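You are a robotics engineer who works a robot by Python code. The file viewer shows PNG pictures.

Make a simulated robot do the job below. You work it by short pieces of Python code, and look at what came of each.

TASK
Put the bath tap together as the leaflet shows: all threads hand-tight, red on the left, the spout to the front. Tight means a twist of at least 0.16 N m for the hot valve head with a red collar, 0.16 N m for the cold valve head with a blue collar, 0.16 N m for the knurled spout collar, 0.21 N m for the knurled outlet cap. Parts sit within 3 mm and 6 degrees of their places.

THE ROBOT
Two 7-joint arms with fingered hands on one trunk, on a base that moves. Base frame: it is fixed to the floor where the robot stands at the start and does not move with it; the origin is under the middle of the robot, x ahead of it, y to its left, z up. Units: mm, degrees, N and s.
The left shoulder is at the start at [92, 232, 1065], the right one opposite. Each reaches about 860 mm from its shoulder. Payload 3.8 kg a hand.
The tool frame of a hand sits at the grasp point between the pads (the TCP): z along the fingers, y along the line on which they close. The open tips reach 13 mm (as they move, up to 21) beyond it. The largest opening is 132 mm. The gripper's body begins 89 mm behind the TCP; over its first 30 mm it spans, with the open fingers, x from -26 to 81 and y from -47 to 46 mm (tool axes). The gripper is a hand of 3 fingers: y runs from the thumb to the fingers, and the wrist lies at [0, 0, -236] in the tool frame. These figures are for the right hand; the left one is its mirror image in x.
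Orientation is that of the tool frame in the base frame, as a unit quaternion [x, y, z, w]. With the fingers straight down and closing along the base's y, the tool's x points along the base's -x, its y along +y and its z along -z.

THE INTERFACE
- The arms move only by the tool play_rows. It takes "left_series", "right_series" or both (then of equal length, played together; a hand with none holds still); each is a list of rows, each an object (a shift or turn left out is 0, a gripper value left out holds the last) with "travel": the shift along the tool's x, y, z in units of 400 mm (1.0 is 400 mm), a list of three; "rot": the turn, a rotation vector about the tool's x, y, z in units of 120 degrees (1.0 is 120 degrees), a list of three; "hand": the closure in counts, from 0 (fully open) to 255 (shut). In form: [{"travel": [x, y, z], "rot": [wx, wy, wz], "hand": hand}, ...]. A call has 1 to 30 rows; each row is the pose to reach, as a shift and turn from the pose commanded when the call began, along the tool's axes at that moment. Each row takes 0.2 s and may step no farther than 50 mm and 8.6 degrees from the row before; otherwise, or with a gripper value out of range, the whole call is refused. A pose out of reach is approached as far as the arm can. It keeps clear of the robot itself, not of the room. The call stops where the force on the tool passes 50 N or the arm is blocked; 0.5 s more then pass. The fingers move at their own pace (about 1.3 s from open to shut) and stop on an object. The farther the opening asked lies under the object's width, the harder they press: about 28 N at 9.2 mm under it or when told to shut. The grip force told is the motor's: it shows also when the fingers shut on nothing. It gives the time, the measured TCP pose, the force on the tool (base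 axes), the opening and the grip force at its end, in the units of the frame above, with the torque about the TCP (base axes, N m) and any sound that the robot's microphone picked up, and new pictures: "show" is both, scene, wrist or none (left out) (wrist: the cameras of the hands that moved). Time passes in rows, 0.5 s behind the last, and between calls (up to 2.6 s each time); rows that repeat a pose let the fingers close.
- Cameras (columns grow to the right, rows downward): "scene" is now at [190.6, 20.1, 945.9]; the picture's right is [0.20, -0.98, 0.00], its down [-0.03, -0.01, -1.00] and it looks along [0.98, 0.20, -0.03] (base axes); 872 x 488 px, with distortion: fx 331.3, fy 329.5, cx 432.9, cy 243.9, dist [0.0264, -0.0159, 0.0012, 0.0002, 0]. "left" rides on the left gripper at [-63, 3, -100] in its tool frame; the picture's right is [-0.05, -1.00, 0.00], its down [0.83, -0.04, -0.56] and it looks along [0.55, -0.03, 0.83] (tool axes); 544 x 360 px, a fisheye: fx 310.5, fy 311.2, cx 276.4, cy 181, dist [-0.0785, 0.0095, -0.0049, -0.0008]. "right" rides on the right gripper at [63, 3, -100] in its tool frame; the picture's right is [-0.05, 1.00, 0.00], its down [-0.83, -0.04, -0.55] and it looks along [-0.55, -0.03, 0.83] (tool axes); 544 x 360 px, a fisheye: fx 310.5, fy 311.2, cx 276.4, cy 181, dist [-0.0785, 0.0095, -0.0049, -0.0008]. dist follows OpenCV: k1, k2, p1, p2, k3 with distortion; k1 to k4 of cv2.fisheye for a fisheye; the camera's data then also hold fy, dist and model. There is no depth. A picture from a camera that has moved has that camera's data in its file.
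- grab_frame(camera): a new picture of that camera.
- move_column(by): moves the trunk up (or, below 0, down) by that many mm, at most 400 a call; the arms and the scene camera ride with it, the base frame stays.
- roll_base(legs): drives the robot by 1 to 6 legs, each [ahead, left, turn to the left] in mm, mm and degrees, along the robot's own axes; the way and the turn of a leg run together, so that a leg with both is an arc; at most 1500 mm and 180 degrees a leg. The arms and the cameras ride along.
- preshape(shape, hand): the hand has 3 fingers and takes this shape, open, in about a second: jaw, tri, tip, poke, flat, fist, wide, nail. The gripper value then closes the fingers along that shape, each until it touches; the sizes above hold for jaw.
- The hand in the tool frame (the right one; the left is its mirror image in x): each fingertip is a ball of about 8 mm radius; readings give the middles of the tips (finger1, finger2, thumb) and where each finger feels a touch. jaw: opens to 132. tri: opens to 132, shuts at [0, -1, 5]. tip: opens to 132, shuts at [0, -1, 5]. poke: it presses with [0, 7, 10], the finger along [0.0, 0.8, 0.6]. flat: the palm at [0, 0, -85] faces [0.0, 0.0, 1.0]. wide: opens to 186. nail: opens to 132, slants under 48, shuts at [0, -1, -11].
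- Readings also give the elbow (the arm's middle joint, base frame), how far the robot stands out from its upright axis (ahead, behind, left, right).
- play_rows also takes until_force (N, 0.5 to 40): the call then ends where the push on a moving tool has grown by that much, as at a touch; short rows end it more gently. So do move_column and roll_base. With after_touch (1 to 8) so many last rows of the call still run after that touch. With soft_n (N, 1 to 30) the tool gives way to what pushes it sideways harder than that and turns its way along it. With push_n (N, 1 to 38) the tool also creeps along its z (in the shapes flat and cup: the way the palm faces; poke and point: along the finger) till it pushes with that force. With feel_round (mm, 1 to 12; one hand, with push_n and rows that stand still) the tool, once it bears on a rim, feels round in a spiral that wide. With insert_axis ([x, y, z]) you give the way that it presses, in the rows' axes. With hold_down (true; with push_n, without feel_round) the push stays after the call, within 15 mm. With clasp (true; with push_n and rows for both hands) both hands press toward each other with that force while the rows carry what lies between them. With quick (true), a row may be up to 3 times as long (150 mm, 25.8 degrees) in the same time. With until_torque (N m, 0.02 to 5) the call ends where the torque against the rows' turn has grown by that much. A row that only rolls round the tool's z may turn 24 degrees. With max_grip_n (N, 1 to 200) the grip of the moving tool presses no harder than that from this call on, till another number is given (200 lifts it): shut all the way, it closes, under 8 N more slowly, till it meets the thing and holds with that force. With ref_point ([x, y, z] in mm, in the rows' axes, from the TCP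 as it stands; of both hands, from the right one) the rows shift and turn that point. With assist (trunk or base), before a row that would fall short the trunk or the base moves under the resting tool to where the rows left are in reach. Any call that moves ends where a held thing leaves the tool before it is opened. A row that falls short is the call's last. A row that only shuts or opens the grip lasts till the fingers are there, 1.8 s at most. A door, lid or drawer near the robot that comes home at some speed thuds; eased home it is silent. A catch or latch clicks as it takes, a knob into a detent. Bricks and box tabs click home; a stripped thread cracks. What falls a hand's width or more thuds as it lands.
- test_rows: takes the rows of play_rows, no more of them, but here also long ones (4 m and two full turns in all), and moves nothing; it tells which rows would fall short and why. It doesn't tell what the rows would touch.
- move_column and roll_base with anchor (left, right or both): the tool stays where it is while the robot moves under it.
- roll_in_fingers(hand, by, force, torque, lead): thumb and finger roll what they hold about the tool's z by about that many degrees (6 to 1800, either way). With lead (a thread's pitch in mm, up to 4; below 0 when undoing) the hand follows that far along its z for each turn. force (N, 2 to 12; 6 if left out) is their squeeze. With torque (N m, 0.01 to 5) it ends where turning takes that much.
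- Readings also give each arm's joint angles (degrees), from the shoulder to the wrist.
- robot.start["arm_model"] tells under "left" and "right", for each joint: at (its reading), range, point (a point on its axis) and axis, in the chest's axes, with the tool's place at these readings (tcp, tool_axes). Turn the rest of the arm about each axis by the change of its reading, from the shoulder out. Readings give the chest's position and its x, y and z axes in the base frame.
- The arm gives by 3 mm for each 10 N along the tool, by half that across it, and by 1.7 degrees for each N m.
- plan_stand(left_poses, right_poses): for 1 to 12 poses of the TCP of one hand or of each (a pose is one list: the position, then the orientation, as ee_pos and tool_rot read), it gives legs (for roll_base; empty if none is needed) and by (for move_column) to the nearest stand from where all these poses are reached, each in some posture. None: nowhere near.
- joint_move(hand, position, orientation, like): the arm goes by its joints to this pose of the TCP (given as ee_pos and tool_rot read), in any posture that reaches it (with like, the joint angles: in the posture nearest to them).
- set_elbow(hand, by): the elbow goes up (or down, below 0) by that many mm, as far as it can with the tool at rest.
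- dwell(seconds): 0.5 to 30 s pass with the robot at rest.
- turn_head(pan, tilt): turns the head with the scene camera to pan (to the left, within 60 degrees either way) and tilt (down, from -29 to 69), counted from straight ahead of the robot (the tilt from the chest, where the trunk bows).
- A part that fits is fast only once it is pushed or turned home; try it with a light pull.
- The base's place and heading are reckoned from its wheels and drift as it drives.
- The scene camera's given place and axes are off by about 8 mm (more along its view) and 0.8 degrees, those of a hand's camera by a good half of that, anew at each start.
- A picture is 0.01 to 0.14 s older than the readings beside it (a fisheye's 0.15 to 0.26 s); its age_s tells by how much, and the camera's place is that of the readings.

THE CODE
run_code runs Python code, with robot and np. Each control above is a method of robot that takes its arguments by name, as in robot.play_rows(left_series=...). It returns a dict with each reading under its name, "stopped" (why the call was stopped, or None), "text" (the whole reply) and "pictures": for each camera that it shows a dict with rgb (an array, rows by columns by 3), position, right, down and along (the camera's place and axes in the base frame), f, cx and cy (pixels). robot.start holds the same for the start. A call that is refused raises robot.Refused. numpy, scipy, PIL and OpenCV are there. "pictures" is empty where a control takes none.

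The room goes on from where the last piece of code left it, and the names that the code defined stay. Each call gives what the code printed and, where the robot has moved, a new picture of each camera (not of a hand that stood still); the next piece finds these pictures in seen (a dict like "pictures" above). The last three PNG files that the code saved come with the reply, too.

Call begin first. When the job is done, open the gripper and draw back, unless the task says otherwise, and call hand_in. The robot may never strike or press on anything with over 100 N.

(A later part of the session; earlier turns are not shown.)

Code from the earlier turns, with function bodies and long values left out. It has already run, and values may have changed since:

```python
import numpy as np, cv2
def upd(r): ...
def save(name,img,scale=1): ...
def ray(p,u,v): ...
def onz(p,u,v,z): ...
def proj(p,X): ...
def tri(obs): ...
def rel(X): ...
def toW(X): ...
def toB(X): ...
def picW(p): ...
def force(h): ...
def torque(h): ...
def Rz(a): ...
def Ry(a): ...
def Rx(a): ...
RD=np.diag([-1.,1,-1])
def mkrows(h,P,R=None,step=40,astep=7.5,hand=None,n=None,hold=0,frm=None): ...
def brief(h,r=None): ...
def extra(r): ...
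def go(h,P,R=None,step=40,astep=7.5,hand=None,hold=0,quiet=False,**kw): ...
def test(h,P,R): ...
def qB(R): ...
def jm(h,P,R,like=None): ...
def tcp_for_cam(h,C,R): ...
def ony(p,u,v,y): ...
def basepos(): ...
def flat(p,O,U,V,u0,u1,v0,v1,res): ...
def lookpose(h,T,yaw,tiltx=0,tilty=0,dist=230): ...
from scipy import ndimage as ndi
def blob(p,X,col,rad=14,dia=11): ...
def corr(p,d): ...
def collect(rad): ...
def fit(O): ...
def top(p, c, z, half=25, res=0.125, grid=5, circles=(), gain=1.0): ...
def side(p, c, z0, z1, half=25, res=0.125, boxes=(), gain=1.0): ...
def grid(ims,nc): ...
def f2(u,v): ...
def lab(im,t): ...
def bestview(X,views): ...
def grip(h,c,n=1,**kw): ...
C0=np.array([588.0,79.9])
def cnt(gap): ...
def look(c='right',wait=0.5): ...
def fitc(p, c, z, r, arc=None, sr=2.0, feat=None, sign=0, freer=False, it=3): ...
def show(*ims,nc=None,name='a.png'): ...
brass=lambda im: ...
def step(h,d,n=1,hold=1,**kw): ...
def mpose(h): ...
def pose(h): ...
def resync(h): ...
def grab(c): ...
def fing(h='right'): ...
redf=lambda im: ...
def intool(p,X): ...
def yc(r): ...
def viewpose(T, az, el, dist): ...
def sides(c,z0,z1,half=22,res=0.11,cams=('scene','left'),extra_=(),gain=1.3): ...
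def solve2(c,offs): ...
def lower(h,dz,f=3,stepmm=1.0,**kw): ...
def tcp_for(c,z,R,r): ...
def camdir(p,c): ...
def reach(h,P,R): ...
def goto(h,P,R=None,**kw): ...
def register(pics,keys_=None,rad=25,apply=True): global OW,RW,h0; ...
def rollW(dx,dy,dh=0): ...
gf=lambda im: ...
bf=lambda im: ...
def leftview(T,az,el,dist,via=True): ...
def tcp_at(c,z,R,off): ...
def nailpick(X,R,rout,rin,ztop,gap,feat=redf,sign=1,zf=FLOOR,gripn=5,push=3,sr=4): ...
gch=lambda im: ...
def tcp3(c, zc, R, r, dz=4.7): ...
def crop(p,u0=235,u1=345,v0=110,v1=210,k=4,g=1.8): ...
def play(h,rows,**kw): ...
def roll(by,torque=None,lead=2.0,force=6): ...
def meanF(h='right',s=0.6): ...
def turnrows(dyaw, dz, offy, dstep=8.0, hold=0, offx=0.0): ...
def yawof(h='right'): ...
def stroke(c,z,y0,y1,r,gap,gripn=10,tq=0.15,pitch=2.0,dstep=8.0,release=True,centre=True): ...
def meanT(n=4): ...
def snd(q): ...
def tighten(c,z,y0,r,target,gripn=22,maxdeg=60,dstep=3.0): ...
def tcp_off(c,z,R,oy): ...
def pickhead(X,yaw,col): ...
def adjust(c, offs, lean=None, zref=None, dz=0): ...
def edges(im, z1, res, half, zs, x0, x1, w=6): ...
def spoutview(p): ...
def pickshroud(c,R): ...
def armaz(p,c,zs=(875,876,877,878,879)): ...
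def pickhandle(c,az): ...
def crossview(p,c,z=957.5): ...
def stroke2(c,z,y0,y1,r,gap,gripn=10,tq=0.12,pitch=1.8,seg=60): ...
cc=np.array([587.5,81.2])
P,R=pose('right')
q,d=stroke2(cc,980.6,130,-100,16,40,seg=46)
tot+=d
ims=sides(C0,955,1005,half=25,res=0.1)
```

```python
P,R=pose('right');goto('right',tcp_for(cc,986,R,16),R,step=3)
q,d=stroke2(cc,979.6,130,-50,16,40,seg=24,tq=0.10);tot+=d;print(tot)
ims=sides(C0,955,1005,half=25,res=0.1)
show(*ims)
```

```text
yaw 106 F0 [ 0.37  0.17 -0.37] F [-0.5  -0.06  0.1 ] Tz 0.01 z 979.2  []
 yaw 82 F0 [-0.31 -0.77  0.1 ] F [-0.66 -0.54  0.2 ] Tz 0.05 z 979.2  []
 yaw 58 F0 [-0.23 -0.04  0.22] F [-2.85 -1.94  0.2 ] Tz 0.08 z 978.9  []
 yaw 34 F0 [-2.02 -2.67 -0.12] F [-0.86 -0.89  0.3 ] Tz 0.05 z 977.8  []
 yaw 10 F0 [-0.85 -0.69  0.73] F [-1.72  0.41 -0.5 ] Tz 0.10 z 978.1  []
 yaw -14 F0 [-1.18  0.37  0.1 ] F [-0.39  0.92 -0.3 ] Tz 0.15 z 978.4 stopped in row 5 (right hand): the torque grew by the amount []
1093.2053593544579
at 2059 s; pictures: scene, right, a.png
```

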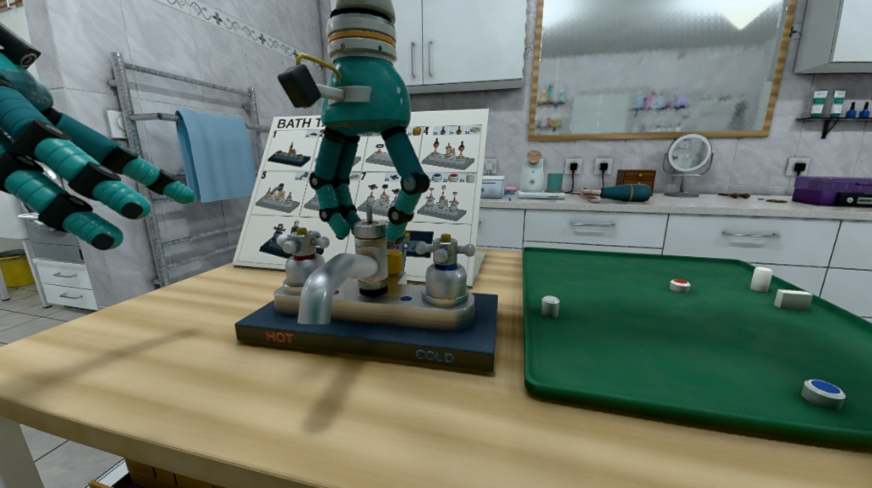

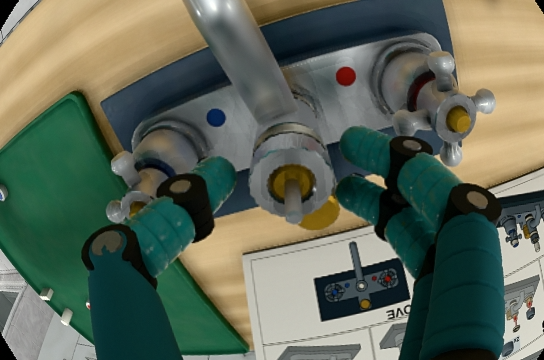

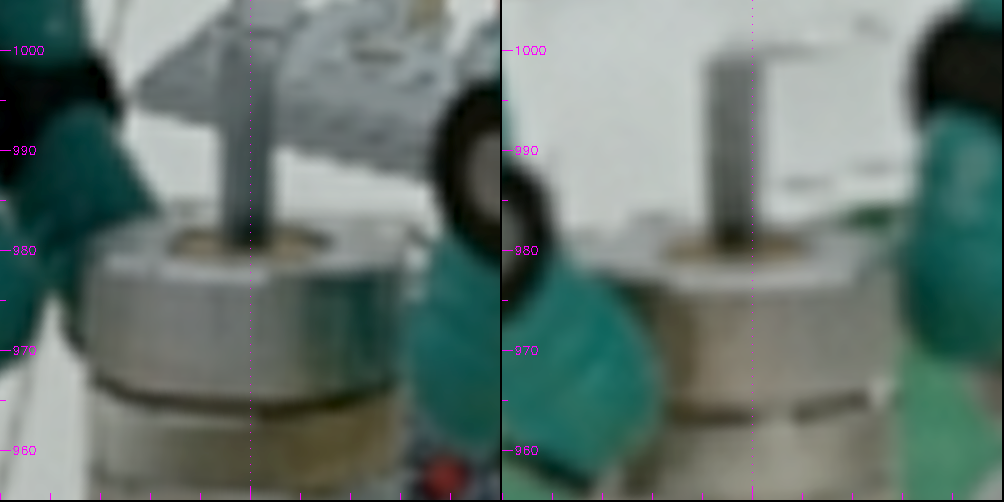

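```python
resync('right');P,R=pose('right')
go('right',[P[0],P[1],1030],step=8,until_force=5,quiet=True)
goto('right',[535,78,1060],Rz(2.6)@Ry(15)@RD,step=15)
p=look()
def spoutaz(p):
    out=[]
    for t in (72,80,88,96,104):
        X0=np.array([C0[0]-t,C0[1],957.]);s=np.arange(-32,22,0.1)
        px=proj(p,X0+np.outer(s,[0,1,0])).astype(np.float32)
        v=cv2.remap(p['rgb'].astype(np.float32),px[None,:,0],px[None,:,1],cv2.INTER_CUBIC)[0]
        f=(v[:,0]-v[:,2])/(v.sum(1)/3+10);g=ndi.gaussian_filter1d(f,4,order=1)
        out.append((t,s[g.argmin()],s[g.argmax()]))
    out=np.array(out);m=out[:,1:].mean(1)
    cp,rr,e=fitc(p,C0,980,16.1,sr=3)
    print(np.c_[out,m].round(1).tolist(),'post',cp,e,'az',180+np.degrees(np.arctan2(cp[1]-C0[1]-m,out[:,0]+cp[0]-C0[0])))
spoutaz(p)
show(spoutview(p))
```

```text
[[72.0, -17.0, 4.4, -6.3], [80.0, -17.6, 3.4, -7.1], [88.0, -17.9, 2.4, -7.7], [96.0, -18.6, 1.2, -8.7], [104.0, -19.6, 0.4, -9.6]] post [587.51  81.21] 0.31833007008557035 az [186.08 186.04 185.91 185.98 186.02]
at 2065 s; pictures: scene, right, a.png
```

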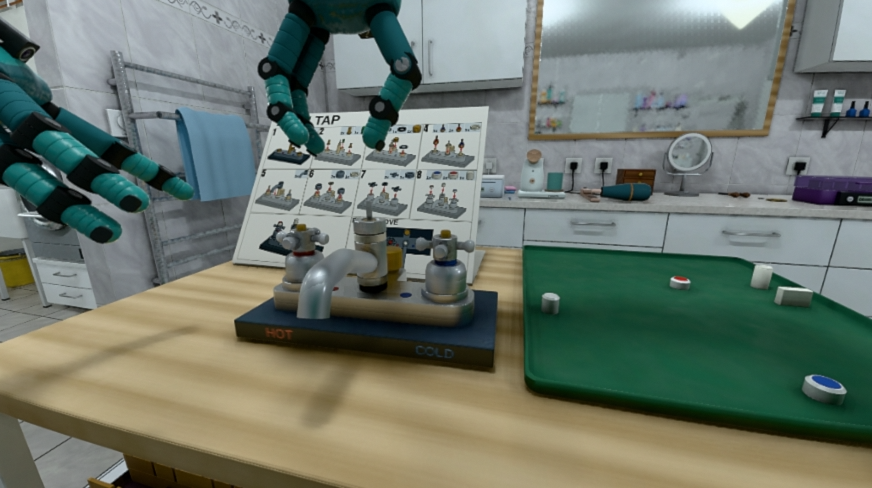

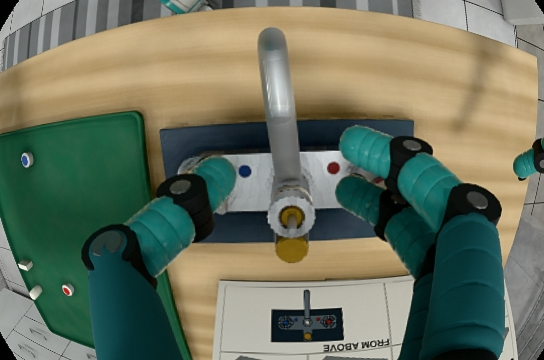

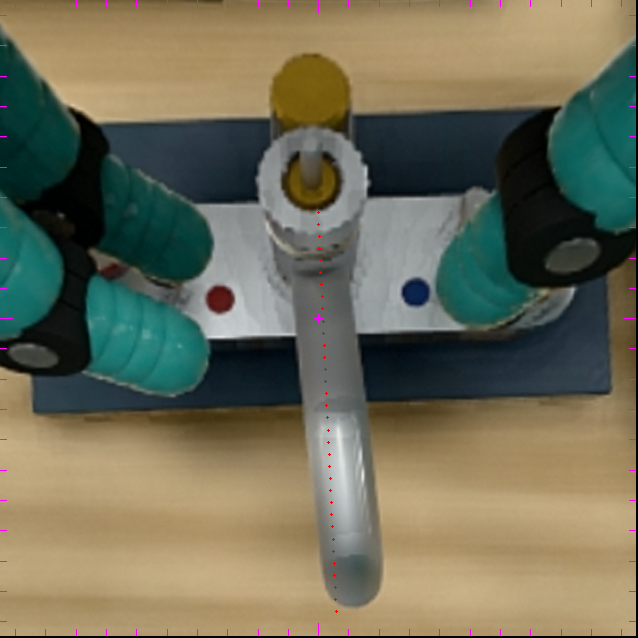

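```python
PC=np.array([587.5,81.2])
def tubept(az,r=92,z=961.7): return np.array([PC[0]+r*np.cos(np.radians(az)),PC[1]+r*np.sin(np.radians(az)),z])
R=Rz(6)@RD
grip('right',cnt(36))
goto('right',tubept(186,z=1010),R,step=12)
goto('right',tubept(186,z=985),R,step=6)
r=lower('right',23.3,f=3,stepmm=1.5)
grip('right',cnt(26));r=grip('right',255,3,max_grip_n=6);fing();print(meanF())
P0,R0=pose('right');piv=np.array([PC[0],PC[1],0]);Q=Rz(-1.8)
for i in range(2):
    P,R=pose('right');r=play('right',mkrows('right',piv+Q@(P-piv),Q@R,n=4,hold=1),until_force=5);print(r['stopped'],mpose('right')[0],meanF());fing()
```

```text
lower: from 984.7 to 961.4 (aim 961.4) F [ 0.06 -1.3  -0.2 ] T [-0.04  0.01  0.03] gap 36.2 | None
  gap 17.8 gf 5.7 tips [[12.8, 16.2, 4.8], [-12.8, 15.9, 5.0], [-0.1, -17.3, 3.8]] ['right_touch: [[12.7, 9.6, 3.8], [-11.1, 10.3, 4.5], [-0.2, -9.7, 2.7]]']
[-0.23 -0.06  0.08]
None [496.55  75.18 960.7 ] [-2.21 -0.46 -0.12]
  gap 17.8 gf 6.2 tips [[12.8, 16.2, 4.8], [-12.8, 15.9, 5.0], [-0.1, -17.3, 3.8]] ['right_touch: [[12.2, 9.7, 3.5], [-10.9, 9.9, 4.8], [0.7, -11.6, 3.3]]']
None [497.14  77.61 960.1 ] [ 0.04 -0.16  0.22]
  gap 17.9 gf 6.3 tips [[12.8, 16.2, 4.8], [-12.8, 15.9, 5.0], [-0.1, -17.3, 3.8]] ['right_touch: [[12.0, 10.2, 4.3], [-11.7, 10.2, 3.9], [-0.3, -10.7, 3.4]]']
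at 2080 s; pictures: scene, right
```

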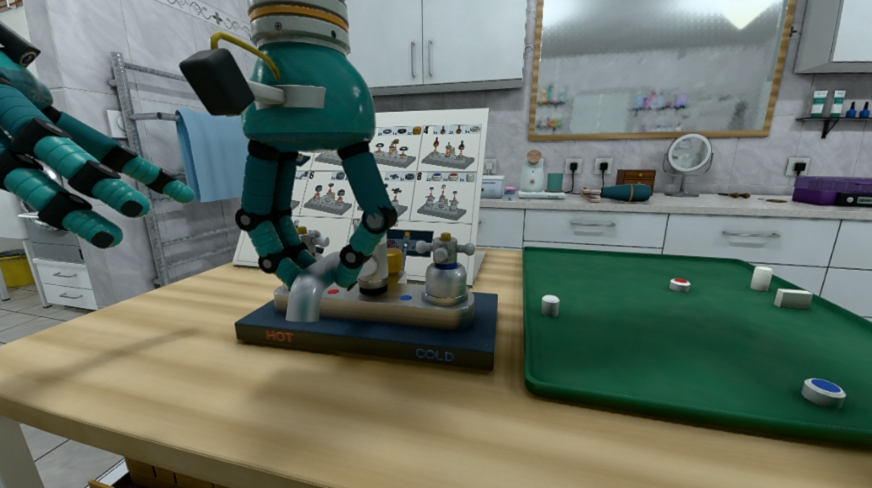

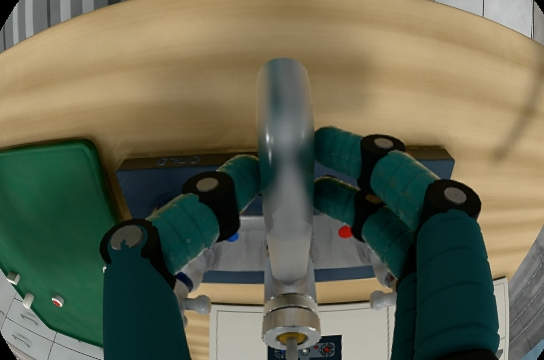

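```python
grip('right',cnt(40),2);resync('right');P,R=pose('right')
go('right',[P[0],P[1],1025],step=8,until_force=5,quiet=True)
R=Rz(-40)@RD
goto('right',tcp_for(cc,1025,R,16),R,step=15)
goto('right',tcp_for(cc,995,R,16),R,step=6)
log=tighten(cc,980.8,-40,16,0.22,gripn=22,maxdeg=45)
ims=sides(C0,955,1005,half=25,res=0.1)
show(*ims)
```

```text
gap 25.1 gf 22.0 tips [[12.6, 20.1, 5.1], [-11.8, 19.3, 5.8], [0.7, -19.7, 2.7]] ['right_touch: [[8.9, 15.4, 5.5], [-7.5, 16.0, 4.6], [-1.1, -14.1, 2.6]]']
3.0 Tz 0.046 F [-0.2   0.04  0.04] gap 25.2 [] 
6.0 Tz 0.213 F [ 0.37  0.33 -0.08] gap 25.1 [] 
8.0 Tz 0.203 F [ 2.11  2.53 -0.13] gap 24.8 [] 
10.0 Tz 0.210 F [ 0.26  0.14 -0.  ] gap 24.8 [] 
12.0 Tz 0.260 F [-1.01  2.39 -0.06] gap 24.7 []
at 2107 s; pictures: scene, right, a.png
```

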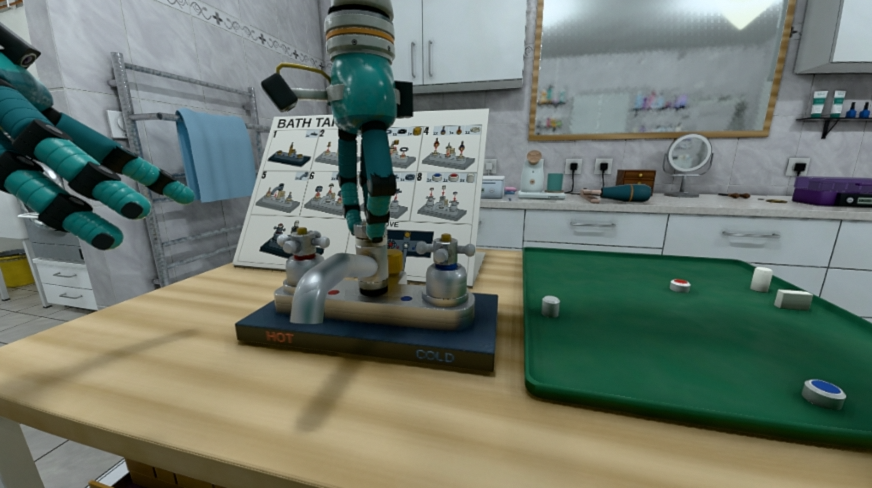

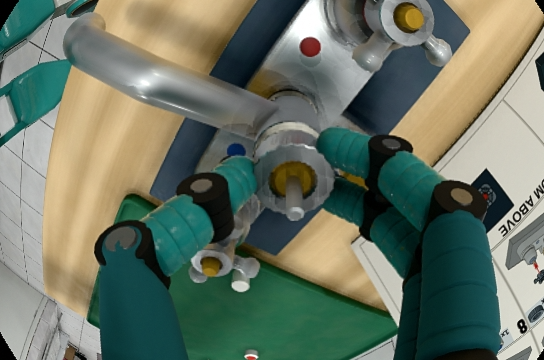

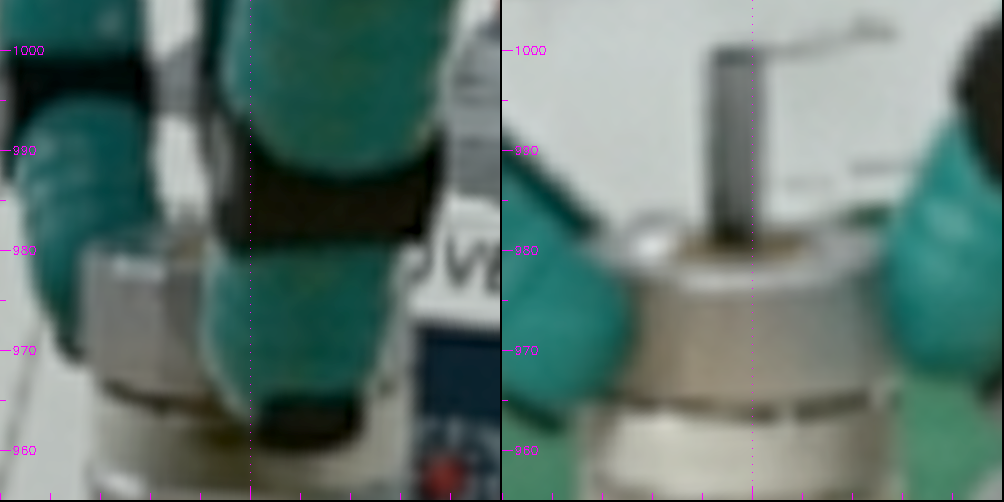

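```python
T1,F1=meanT(6)
grip('right',cnt(40),2)
T0,F0=meanT(6);o=pose('right')[1]@[0,yc(16),0];print('held torque',(T1-T0)[2]-np.cross(o/1000,F1-F0)[2],T1,T0,F1)
resync('right');P,R=pose('right')
go('right',[P[0],P[1],1030],step=8,until_force=5,quiet=True)
ims=sides(C0,900,1005,half=25,res=0.17)
goto('right',[535,78,1060],Rz(2.6)@Ry(15)@RD,step=15)
p=look();spoutaz(p)
show(*ims,spoutview(p))
```

```text
held torque 0.23301406791167392 [0.01 0.02 0.24] [ 0.   -0.02  0.  ] [-0.6   2.69  0.08]
[[72.0, -14.1, 7.5, -3.3], [80.0, -14.1, 6.8, -3.6], [88.0, -13.9, 5.6, -4.1], [96.0, -14.4, 5.3, -4.5], [104.0, -15.4, 4.8, -5.3]] post [586.7   81.16] 0.2892745085149494 az [183.69 183.57 183.57 183.51 183.65]
at 2121 s; pictures: scene, right, a.png
```

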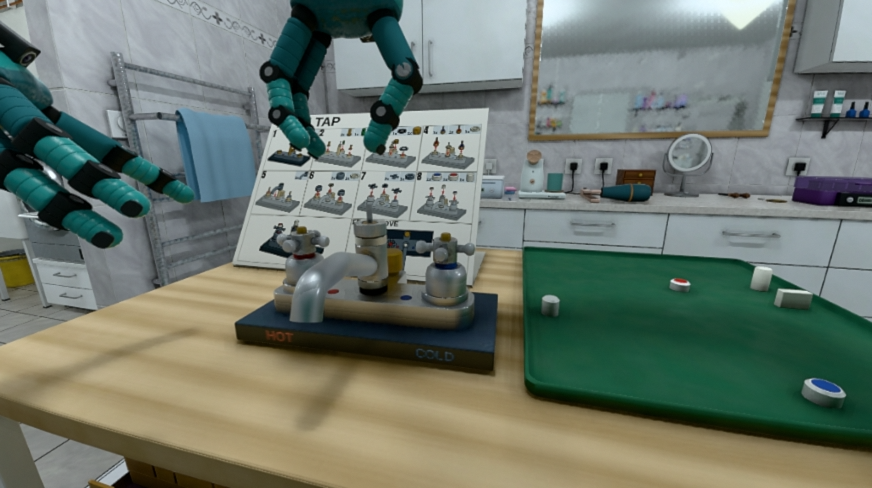

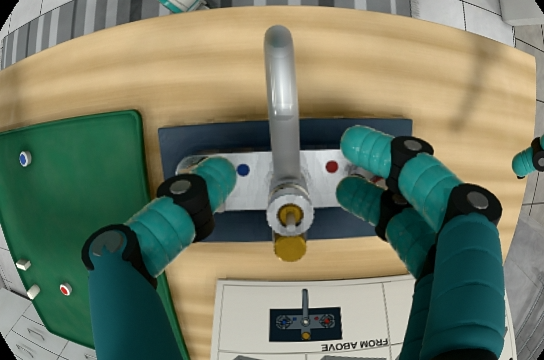

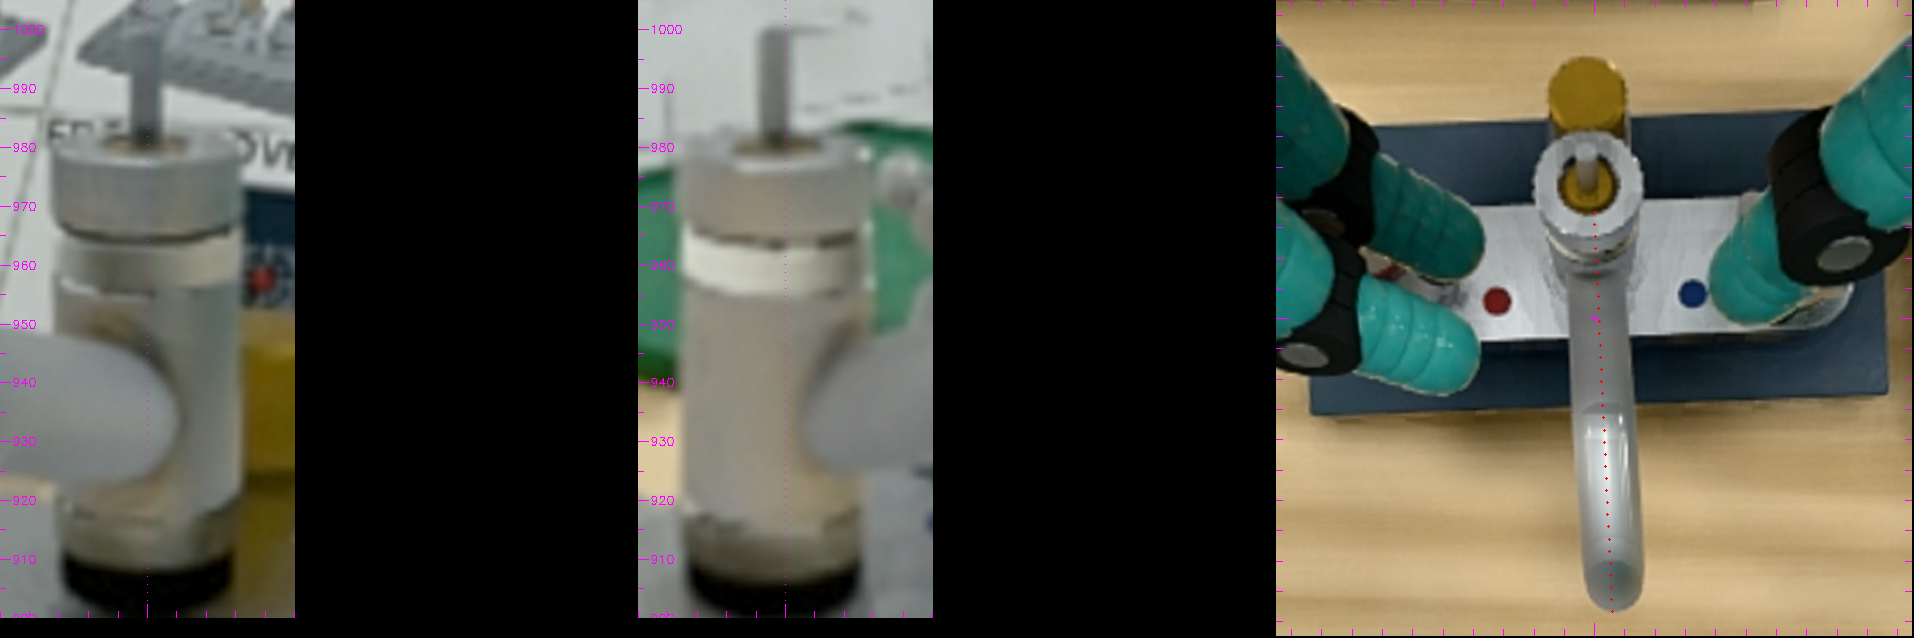

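```python
X=np.array([668,-106.]);R=Rz(-85)@RD
goto('right',[600,-60,1050],Rz(-40)@RD,step=25)
goto('right',[X[0],X[1]-10,1020],R,step=25)
grip('right',cnt(36))
goto('right',[X[0],X[1],915],R,step=14)
p=look();ps=grab('scene')
c,rr,e=fitc(p,X,882,9,sr=4,feat=redf,sign=-1,arc=(camdir(p,X)+180,100));c,rr,e=fitc(p,c,882,9,sr=1.5,feat=redf,sign=-1,arc=(camdir(p,X)+180,100),freer=True);print(c,rr,e)
KN=c.copy()
show(top(p,c,882,half=40,res=0.16,circles=(9.5,),gain=1.0),top(p,c,871,half=40,res=0.16,circles=(9.5,),gain=1.5),side(ps,c,855,895,half=30,res=0.12))
```

```text
[ 667.17 -107.49] 9.587628951224747 0.0759590347512196
at 2131 s; pictures: scene, right, a.png
```

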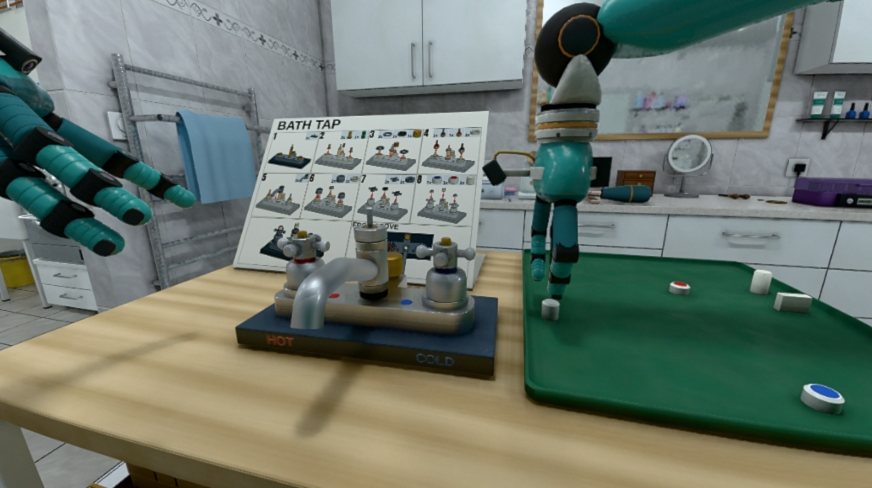

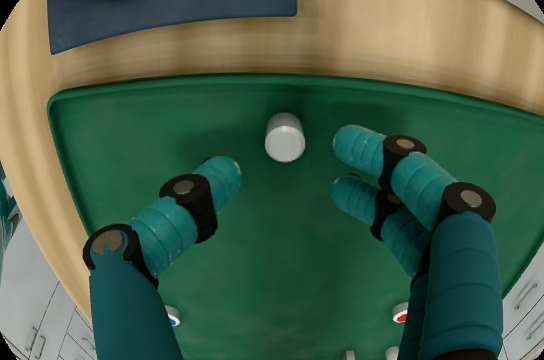

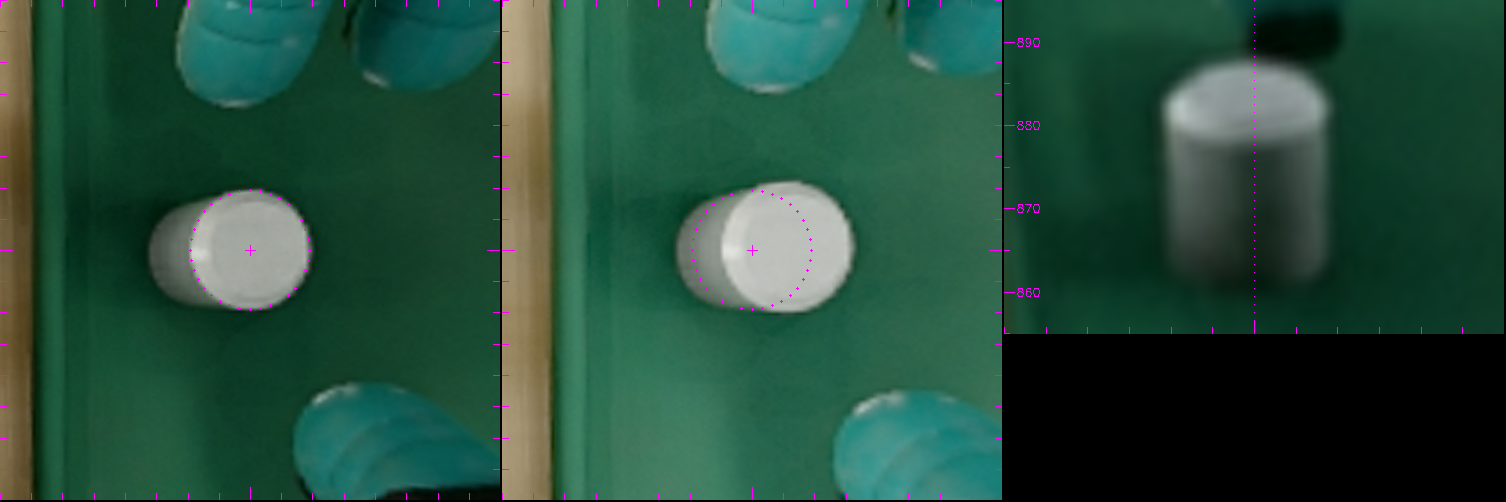

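```python
R=Rz(-87)@RD
grip('right',cnt(30))
goto('right',tcp_for(KN,899,R,9.6),R,step=5)
p=look();c,rr,e=fitc(p,KN,882,9.6,sr=2,feat=redf,sign=-1,arc=(camdir(p,KN)+180,100));print(c,e)
goto('right',tcp_for(c,894,R,9.6),R,step=3)
r=lower('right',13.3,f=3,stepmm=0.8)
grip('right',cnt(19));r=grip('right',255,3,max_grip_n=8);fing()
step('right',[0,0,8],n=4);fing()
go('right',pose('right')[0]+[0,0,20],step=6,quiet=True);fing()
p1=look();ps=grab('scene');zt=p1['tcp'][2]+1.3
c1,rr,e=fitc(p1,p1['tcp']+p1['R']@[0,2,0],zt,9.6,sr=2.5,feat=redf,sign=-1,arc=(camdir(p1,p1['tcp'])+180,100),freer=True);offK=intool(p1,[c1[0],c1[1],zt]);print(offK,rr,e)
show(crop(p1,220,360,110,220,4,1.0),side(ps,c,880,930,half=35,res=0.12))
```

```text
[ 666.54 -106.83] 0.09957604126008977
lower: from 894.3 to 880.9 (aim 881.0) F [0.03 0.45 0.3 ] T [ 0.   -0.01  0.02] gap 30.4 | None
  gap 13.6 gf 8.2 tips [[11.4, 13.5, 4.8], [-11.8, 12.4, 5.0], [0.0, -13.6, 2.1]] ['right_touch: [[7.4, 10.2, 4.4], [-7.0, 8.5, 4.5], [1.3, -6.1, 3.7]]']
  gap 13.1 gf 7.8 tips [[11.4, 13.5, 4.8], [-11.8, 12.4, 5.0], [0.0, -13.6, 2.1]] ['right_touch: [[6.5, 9.8, 4.6], [-7.0, 9.0, 4.6], [1.0, -6.9, 4.0]]']
  gap 13.1 gf 7.5 tips [[11.4, 13.5, 4.8], [-11.8, 12.4, 5.0], [0.0, -13.6, 2.1]] ['right_touch: [[6.8, 9.6, 5.5], [-7.7, 8.5, 4.7], [0.9, -6.8, 4.4]]']
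[-2.    2.14 -1.3 ] 8.091670889760824 0.10114029497508356
at 2144 s; pictures: scene, right, a.png
```

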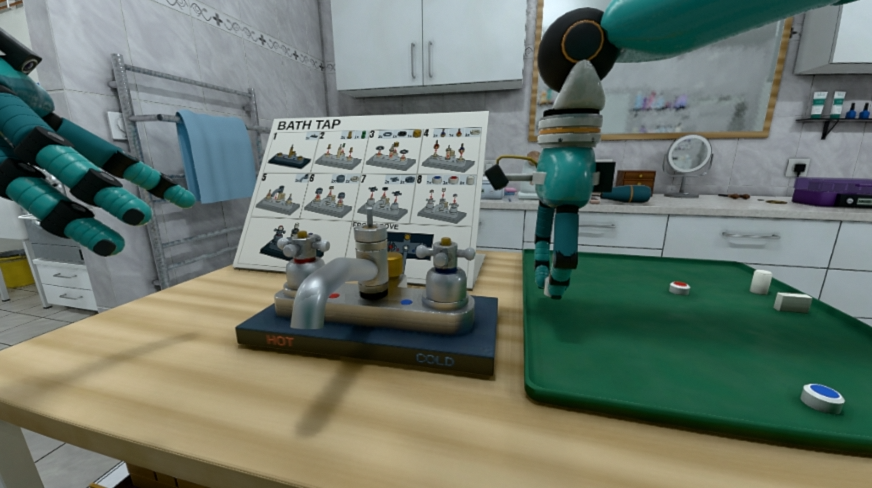

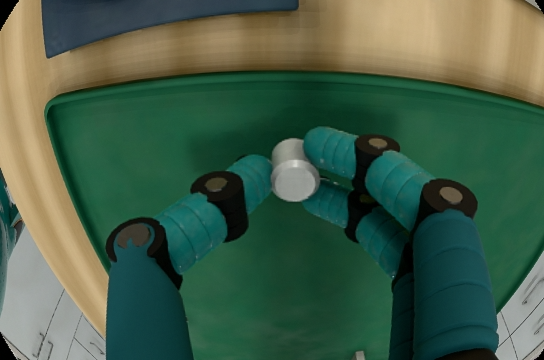

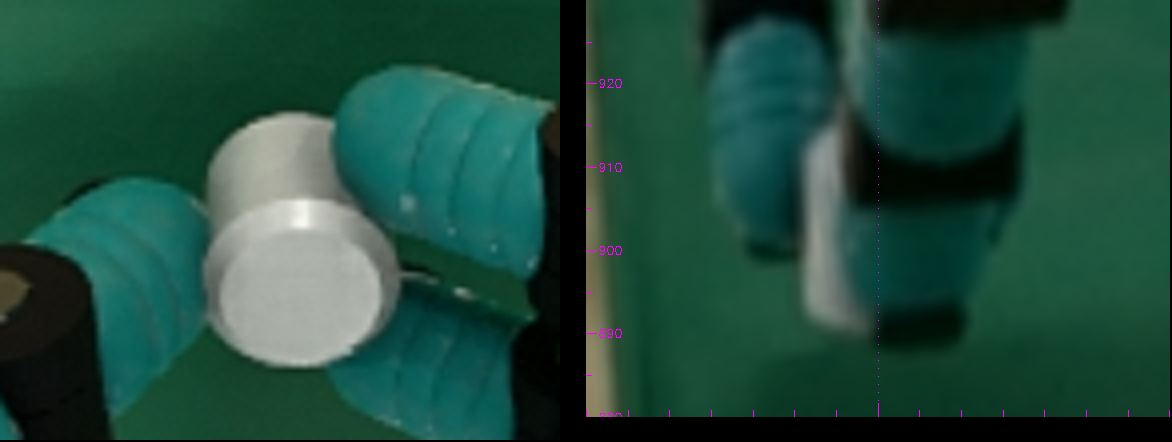

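```python
P,R=pose('right')
goto('right',[P[0],P[1],1035],R,step=15)
R=Rz(-42)@RD;offK=np.array([-0.6,2.1])
goto('right',tcp_at(PC,1035,R,offK),R,step=18);fing()
goto('right',tcp_at(PC,1022,R,offK),R,step=4)
ims=sides(C0,985,1030,half=20,res=0.08,gain=1.0)
p1=grab('right')
show(*ims,crop(p1,220,360,110,220,4,1.0))
```

```text
goto right [ 664.68 -107.99 1034.19] err [ 0.33 -0.59 -0.81] ang 0.23 None
  gap 12.2 gf 7.4 tips [[11.4, 13.5, 4.8], [-11.8, 12.4, 5.0], [0.0, -13.6, 2.1]] ['right_touch: [[6.9, 9.9, 5.2], [-6.9, 8.5, 5.2], [1.0, -5.6, 3.5]]']
at 2154 s; pictures: scene, right, a.png
```

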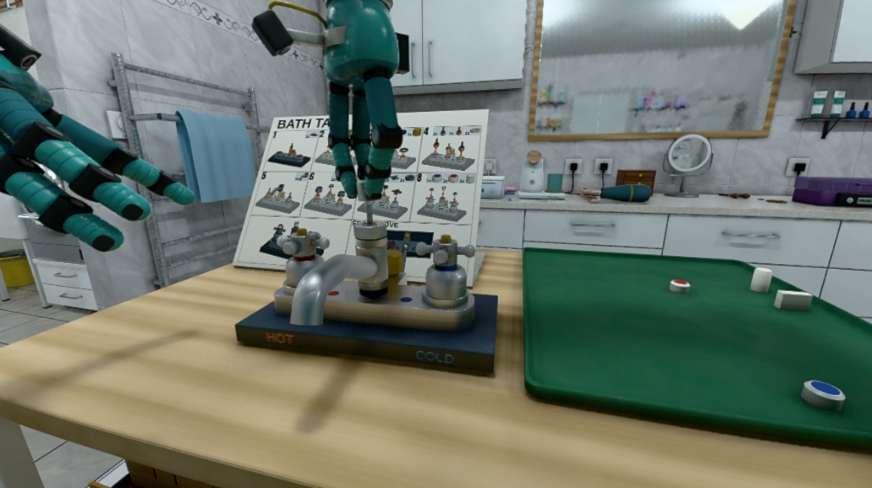

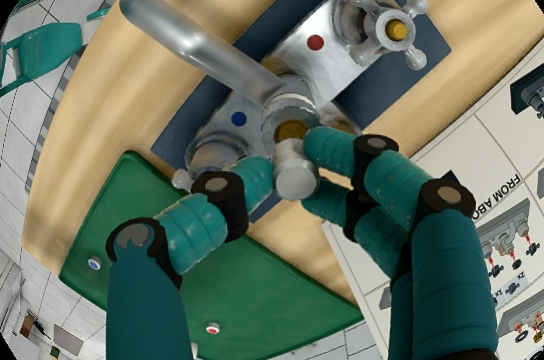

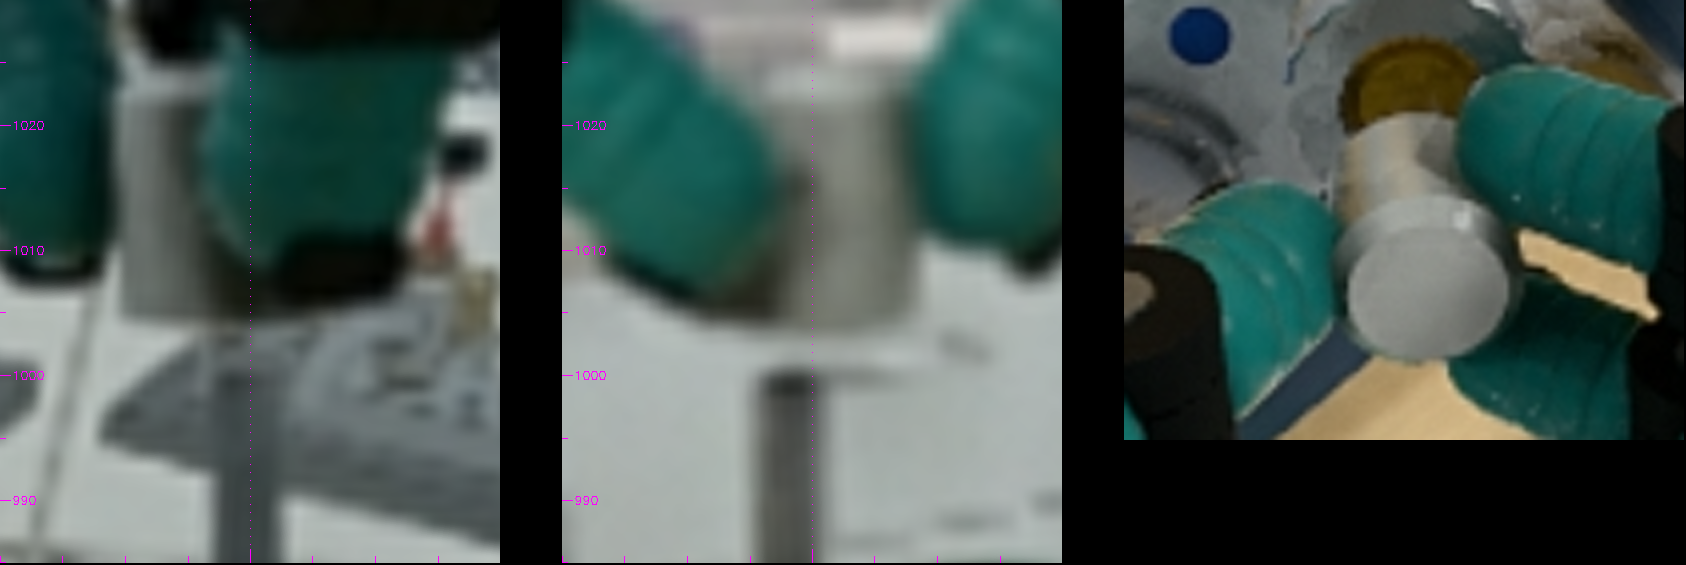

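```python
adjust(C0,{'scene':-0.6,'left':0.45},lean={'scene':-0.025,'left':-0.005},zref=1005,dz=-3)
ims=sides(C0,985,1030,half=20,res=0.08,gain=1.0)
p1=grab('right')
show(*ims,crop(p1,220,360,110,220,4,1.0))
```

```text
lean [-0.66  1.27]
shift [ 0.81 -0.28]
at 2155 s; pictures: scene, right, a.png
```

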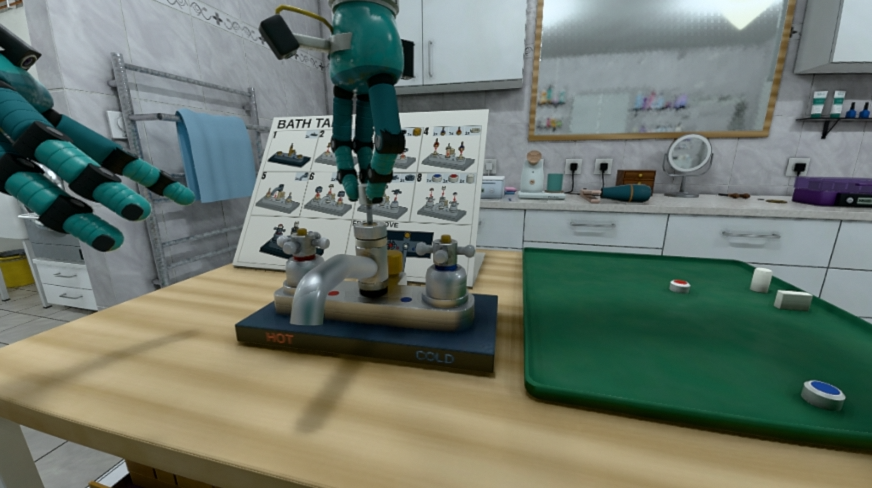

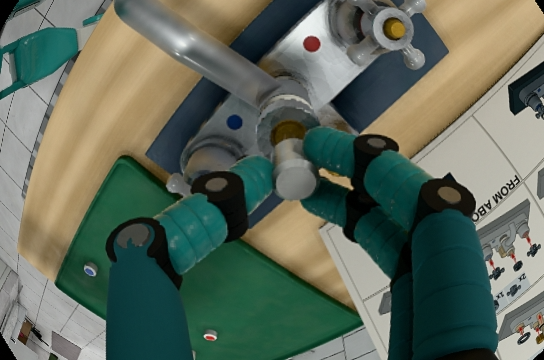

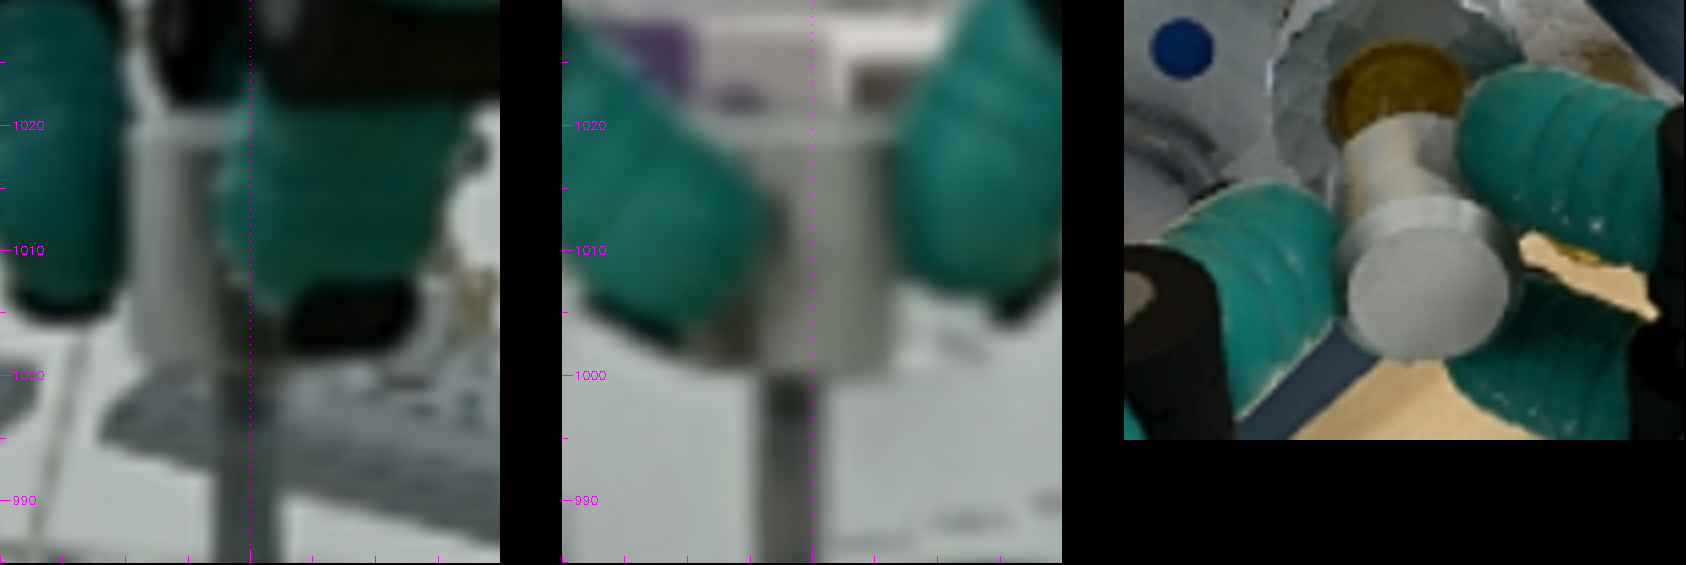

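```python
adjust(C0,{'scene':0.1,'left':-1.1})
ims=sides(C0,985,1030,half=20,res=0.08,gain=1.0)
p1=grab('right')
show(*ims,crop(p1,220,360,110,220,4,1.0))
```

```text
shift [-1.09 -0.41]
at 2156 s; pictures: scene, a.png
```

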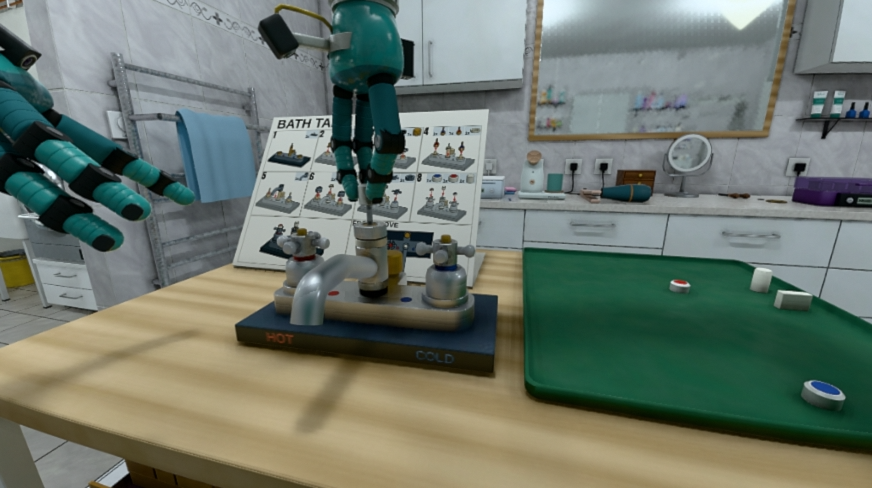

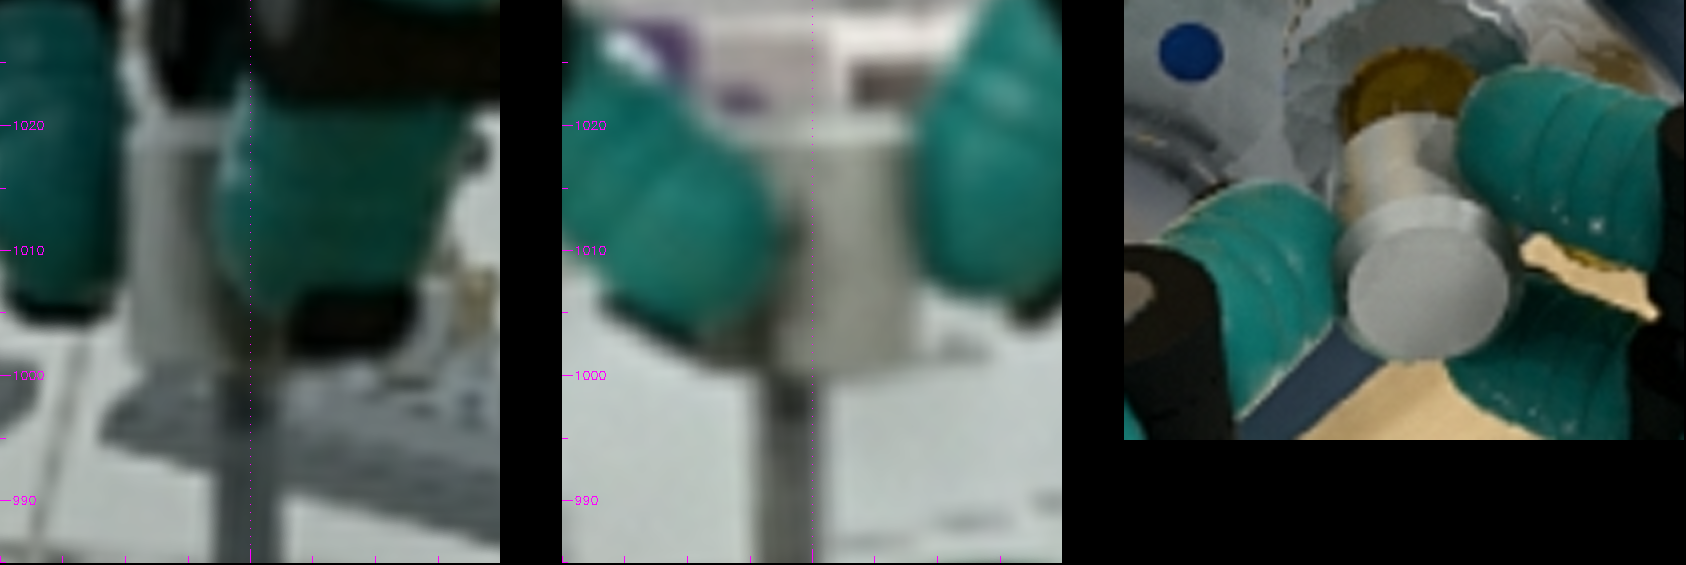

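```python
r=lower('right',19,f=3,stepmm=0.65);print(meanF(),snd(r));fing()
ims=sides(C0,970,1025,half=20,res=0.09,gain=1.0)
p1=grab('right')
show(*ims,crop(p1,220,360,110,220,4,1.0))
```

```text
lower: from 1018.7 to 1014.3 (aim 999.7) F [-0.16  1.13 -0.8 ] T [0.01 0.03 0.02] gap 12.4 | stopped in row 9 (right hand): the force on the tool changed by as much as was asked; the commanded pose now lies on the row's line, as far along as the tool got
[ 0.46  0.22 -0.37] []
  gap 12.4 gf 8.2 tips [[12.4, 12.8, 5.1], [-11.2, 11.7, 5.1], [0.6, -13.9, 3.2]] ['right_touch: [[7.4, 9.4, 5.0], [-7.5, 9.0, 4.7], [0.8, -7.0, 3.9]]']
at 2160 s; pictures: scene, right, a.png
```

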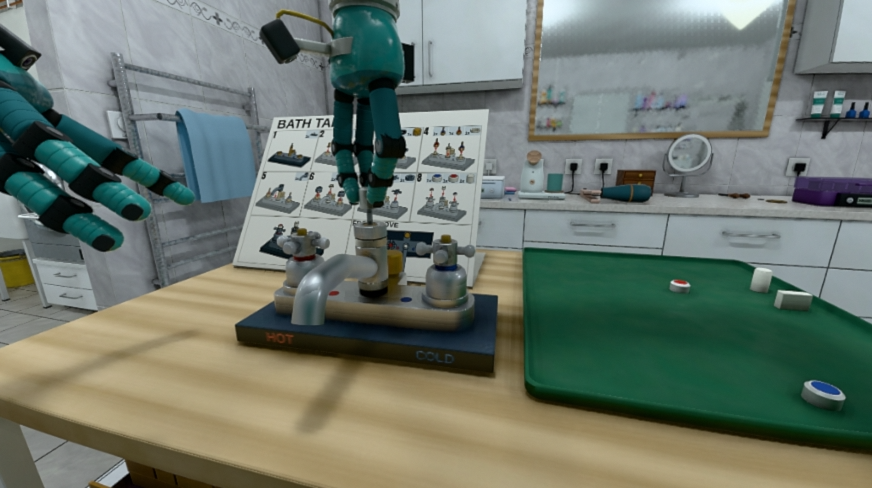

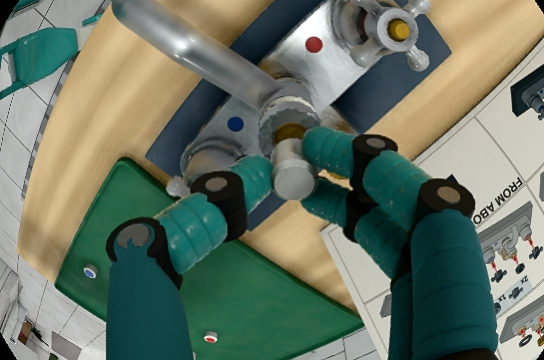

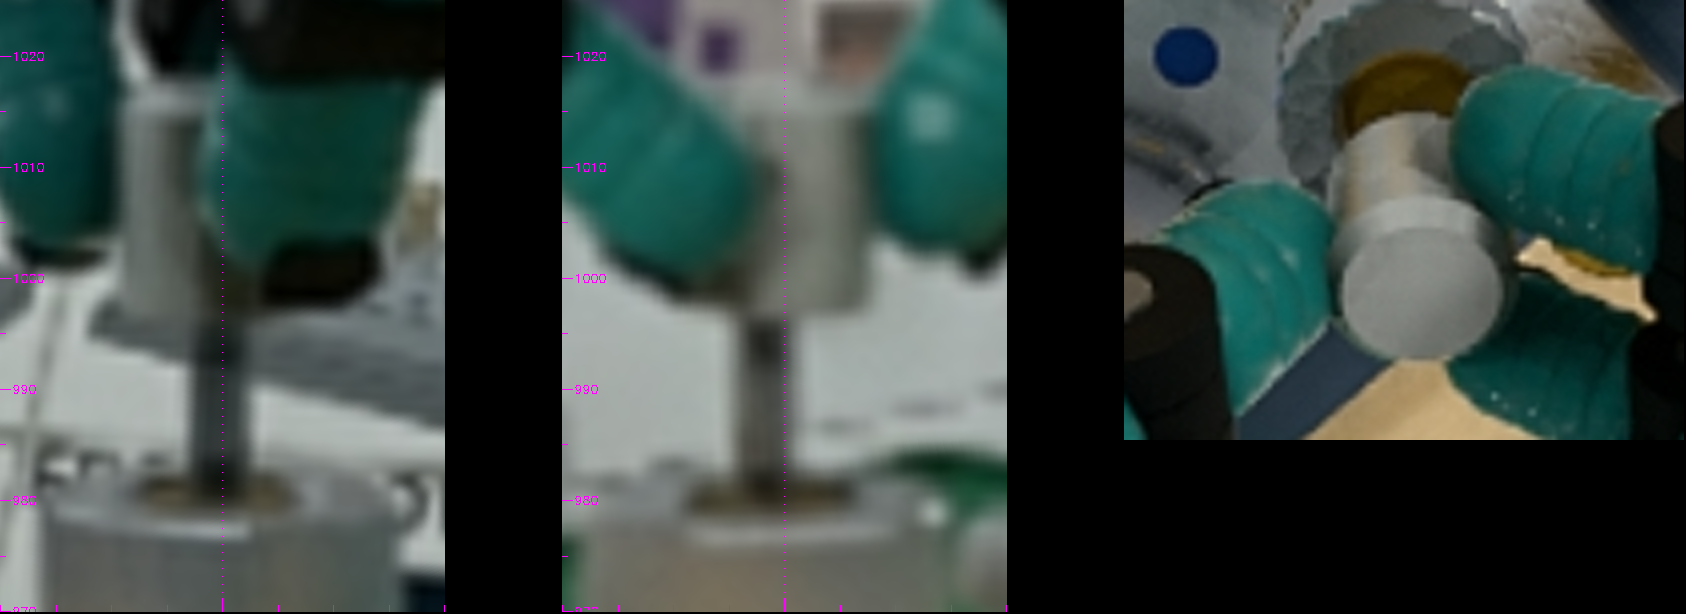

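```python
adjust(C0,{'scene':0.45,'left':-0.15})
r=lower('right',16,f=4,stepmm=0.55);print(meanF(),snd(r));fing()
ims=sides(C0,970,1025,half=20,res=0.09,gain=1.0)
p1=grab('right')
show(*ims,crop(p1,220,360,110,220,4,1.0))
```

```text
shift [-0.43  0.29]
lower: from 1014.1 to 1006.4 (aim 998.1) F [-0.1  -0.17  1.1 ] T [ 0.02 -0.01  0.01] gap 12.5 | stopped in row 19 (right hand): the force on the tool changed by as much as was asked; the commanded pose now lies on the row's line, as far along as the tool got
[ 0.89 -0.19  1.54] []
  gap 12.5 gf 8.4 tips [[12.4, 12.8, 5.1], [-11.4, 13.0, 4.8], [-0.2, -12.9, 3.8]] ['right_touch: [[7.4, 10.0, 5.8], [-6.8, 9.1, 5.1], [1.9, -6.3, 4.6]]']
at 2166 s; pictures: scene, right, a.png
```

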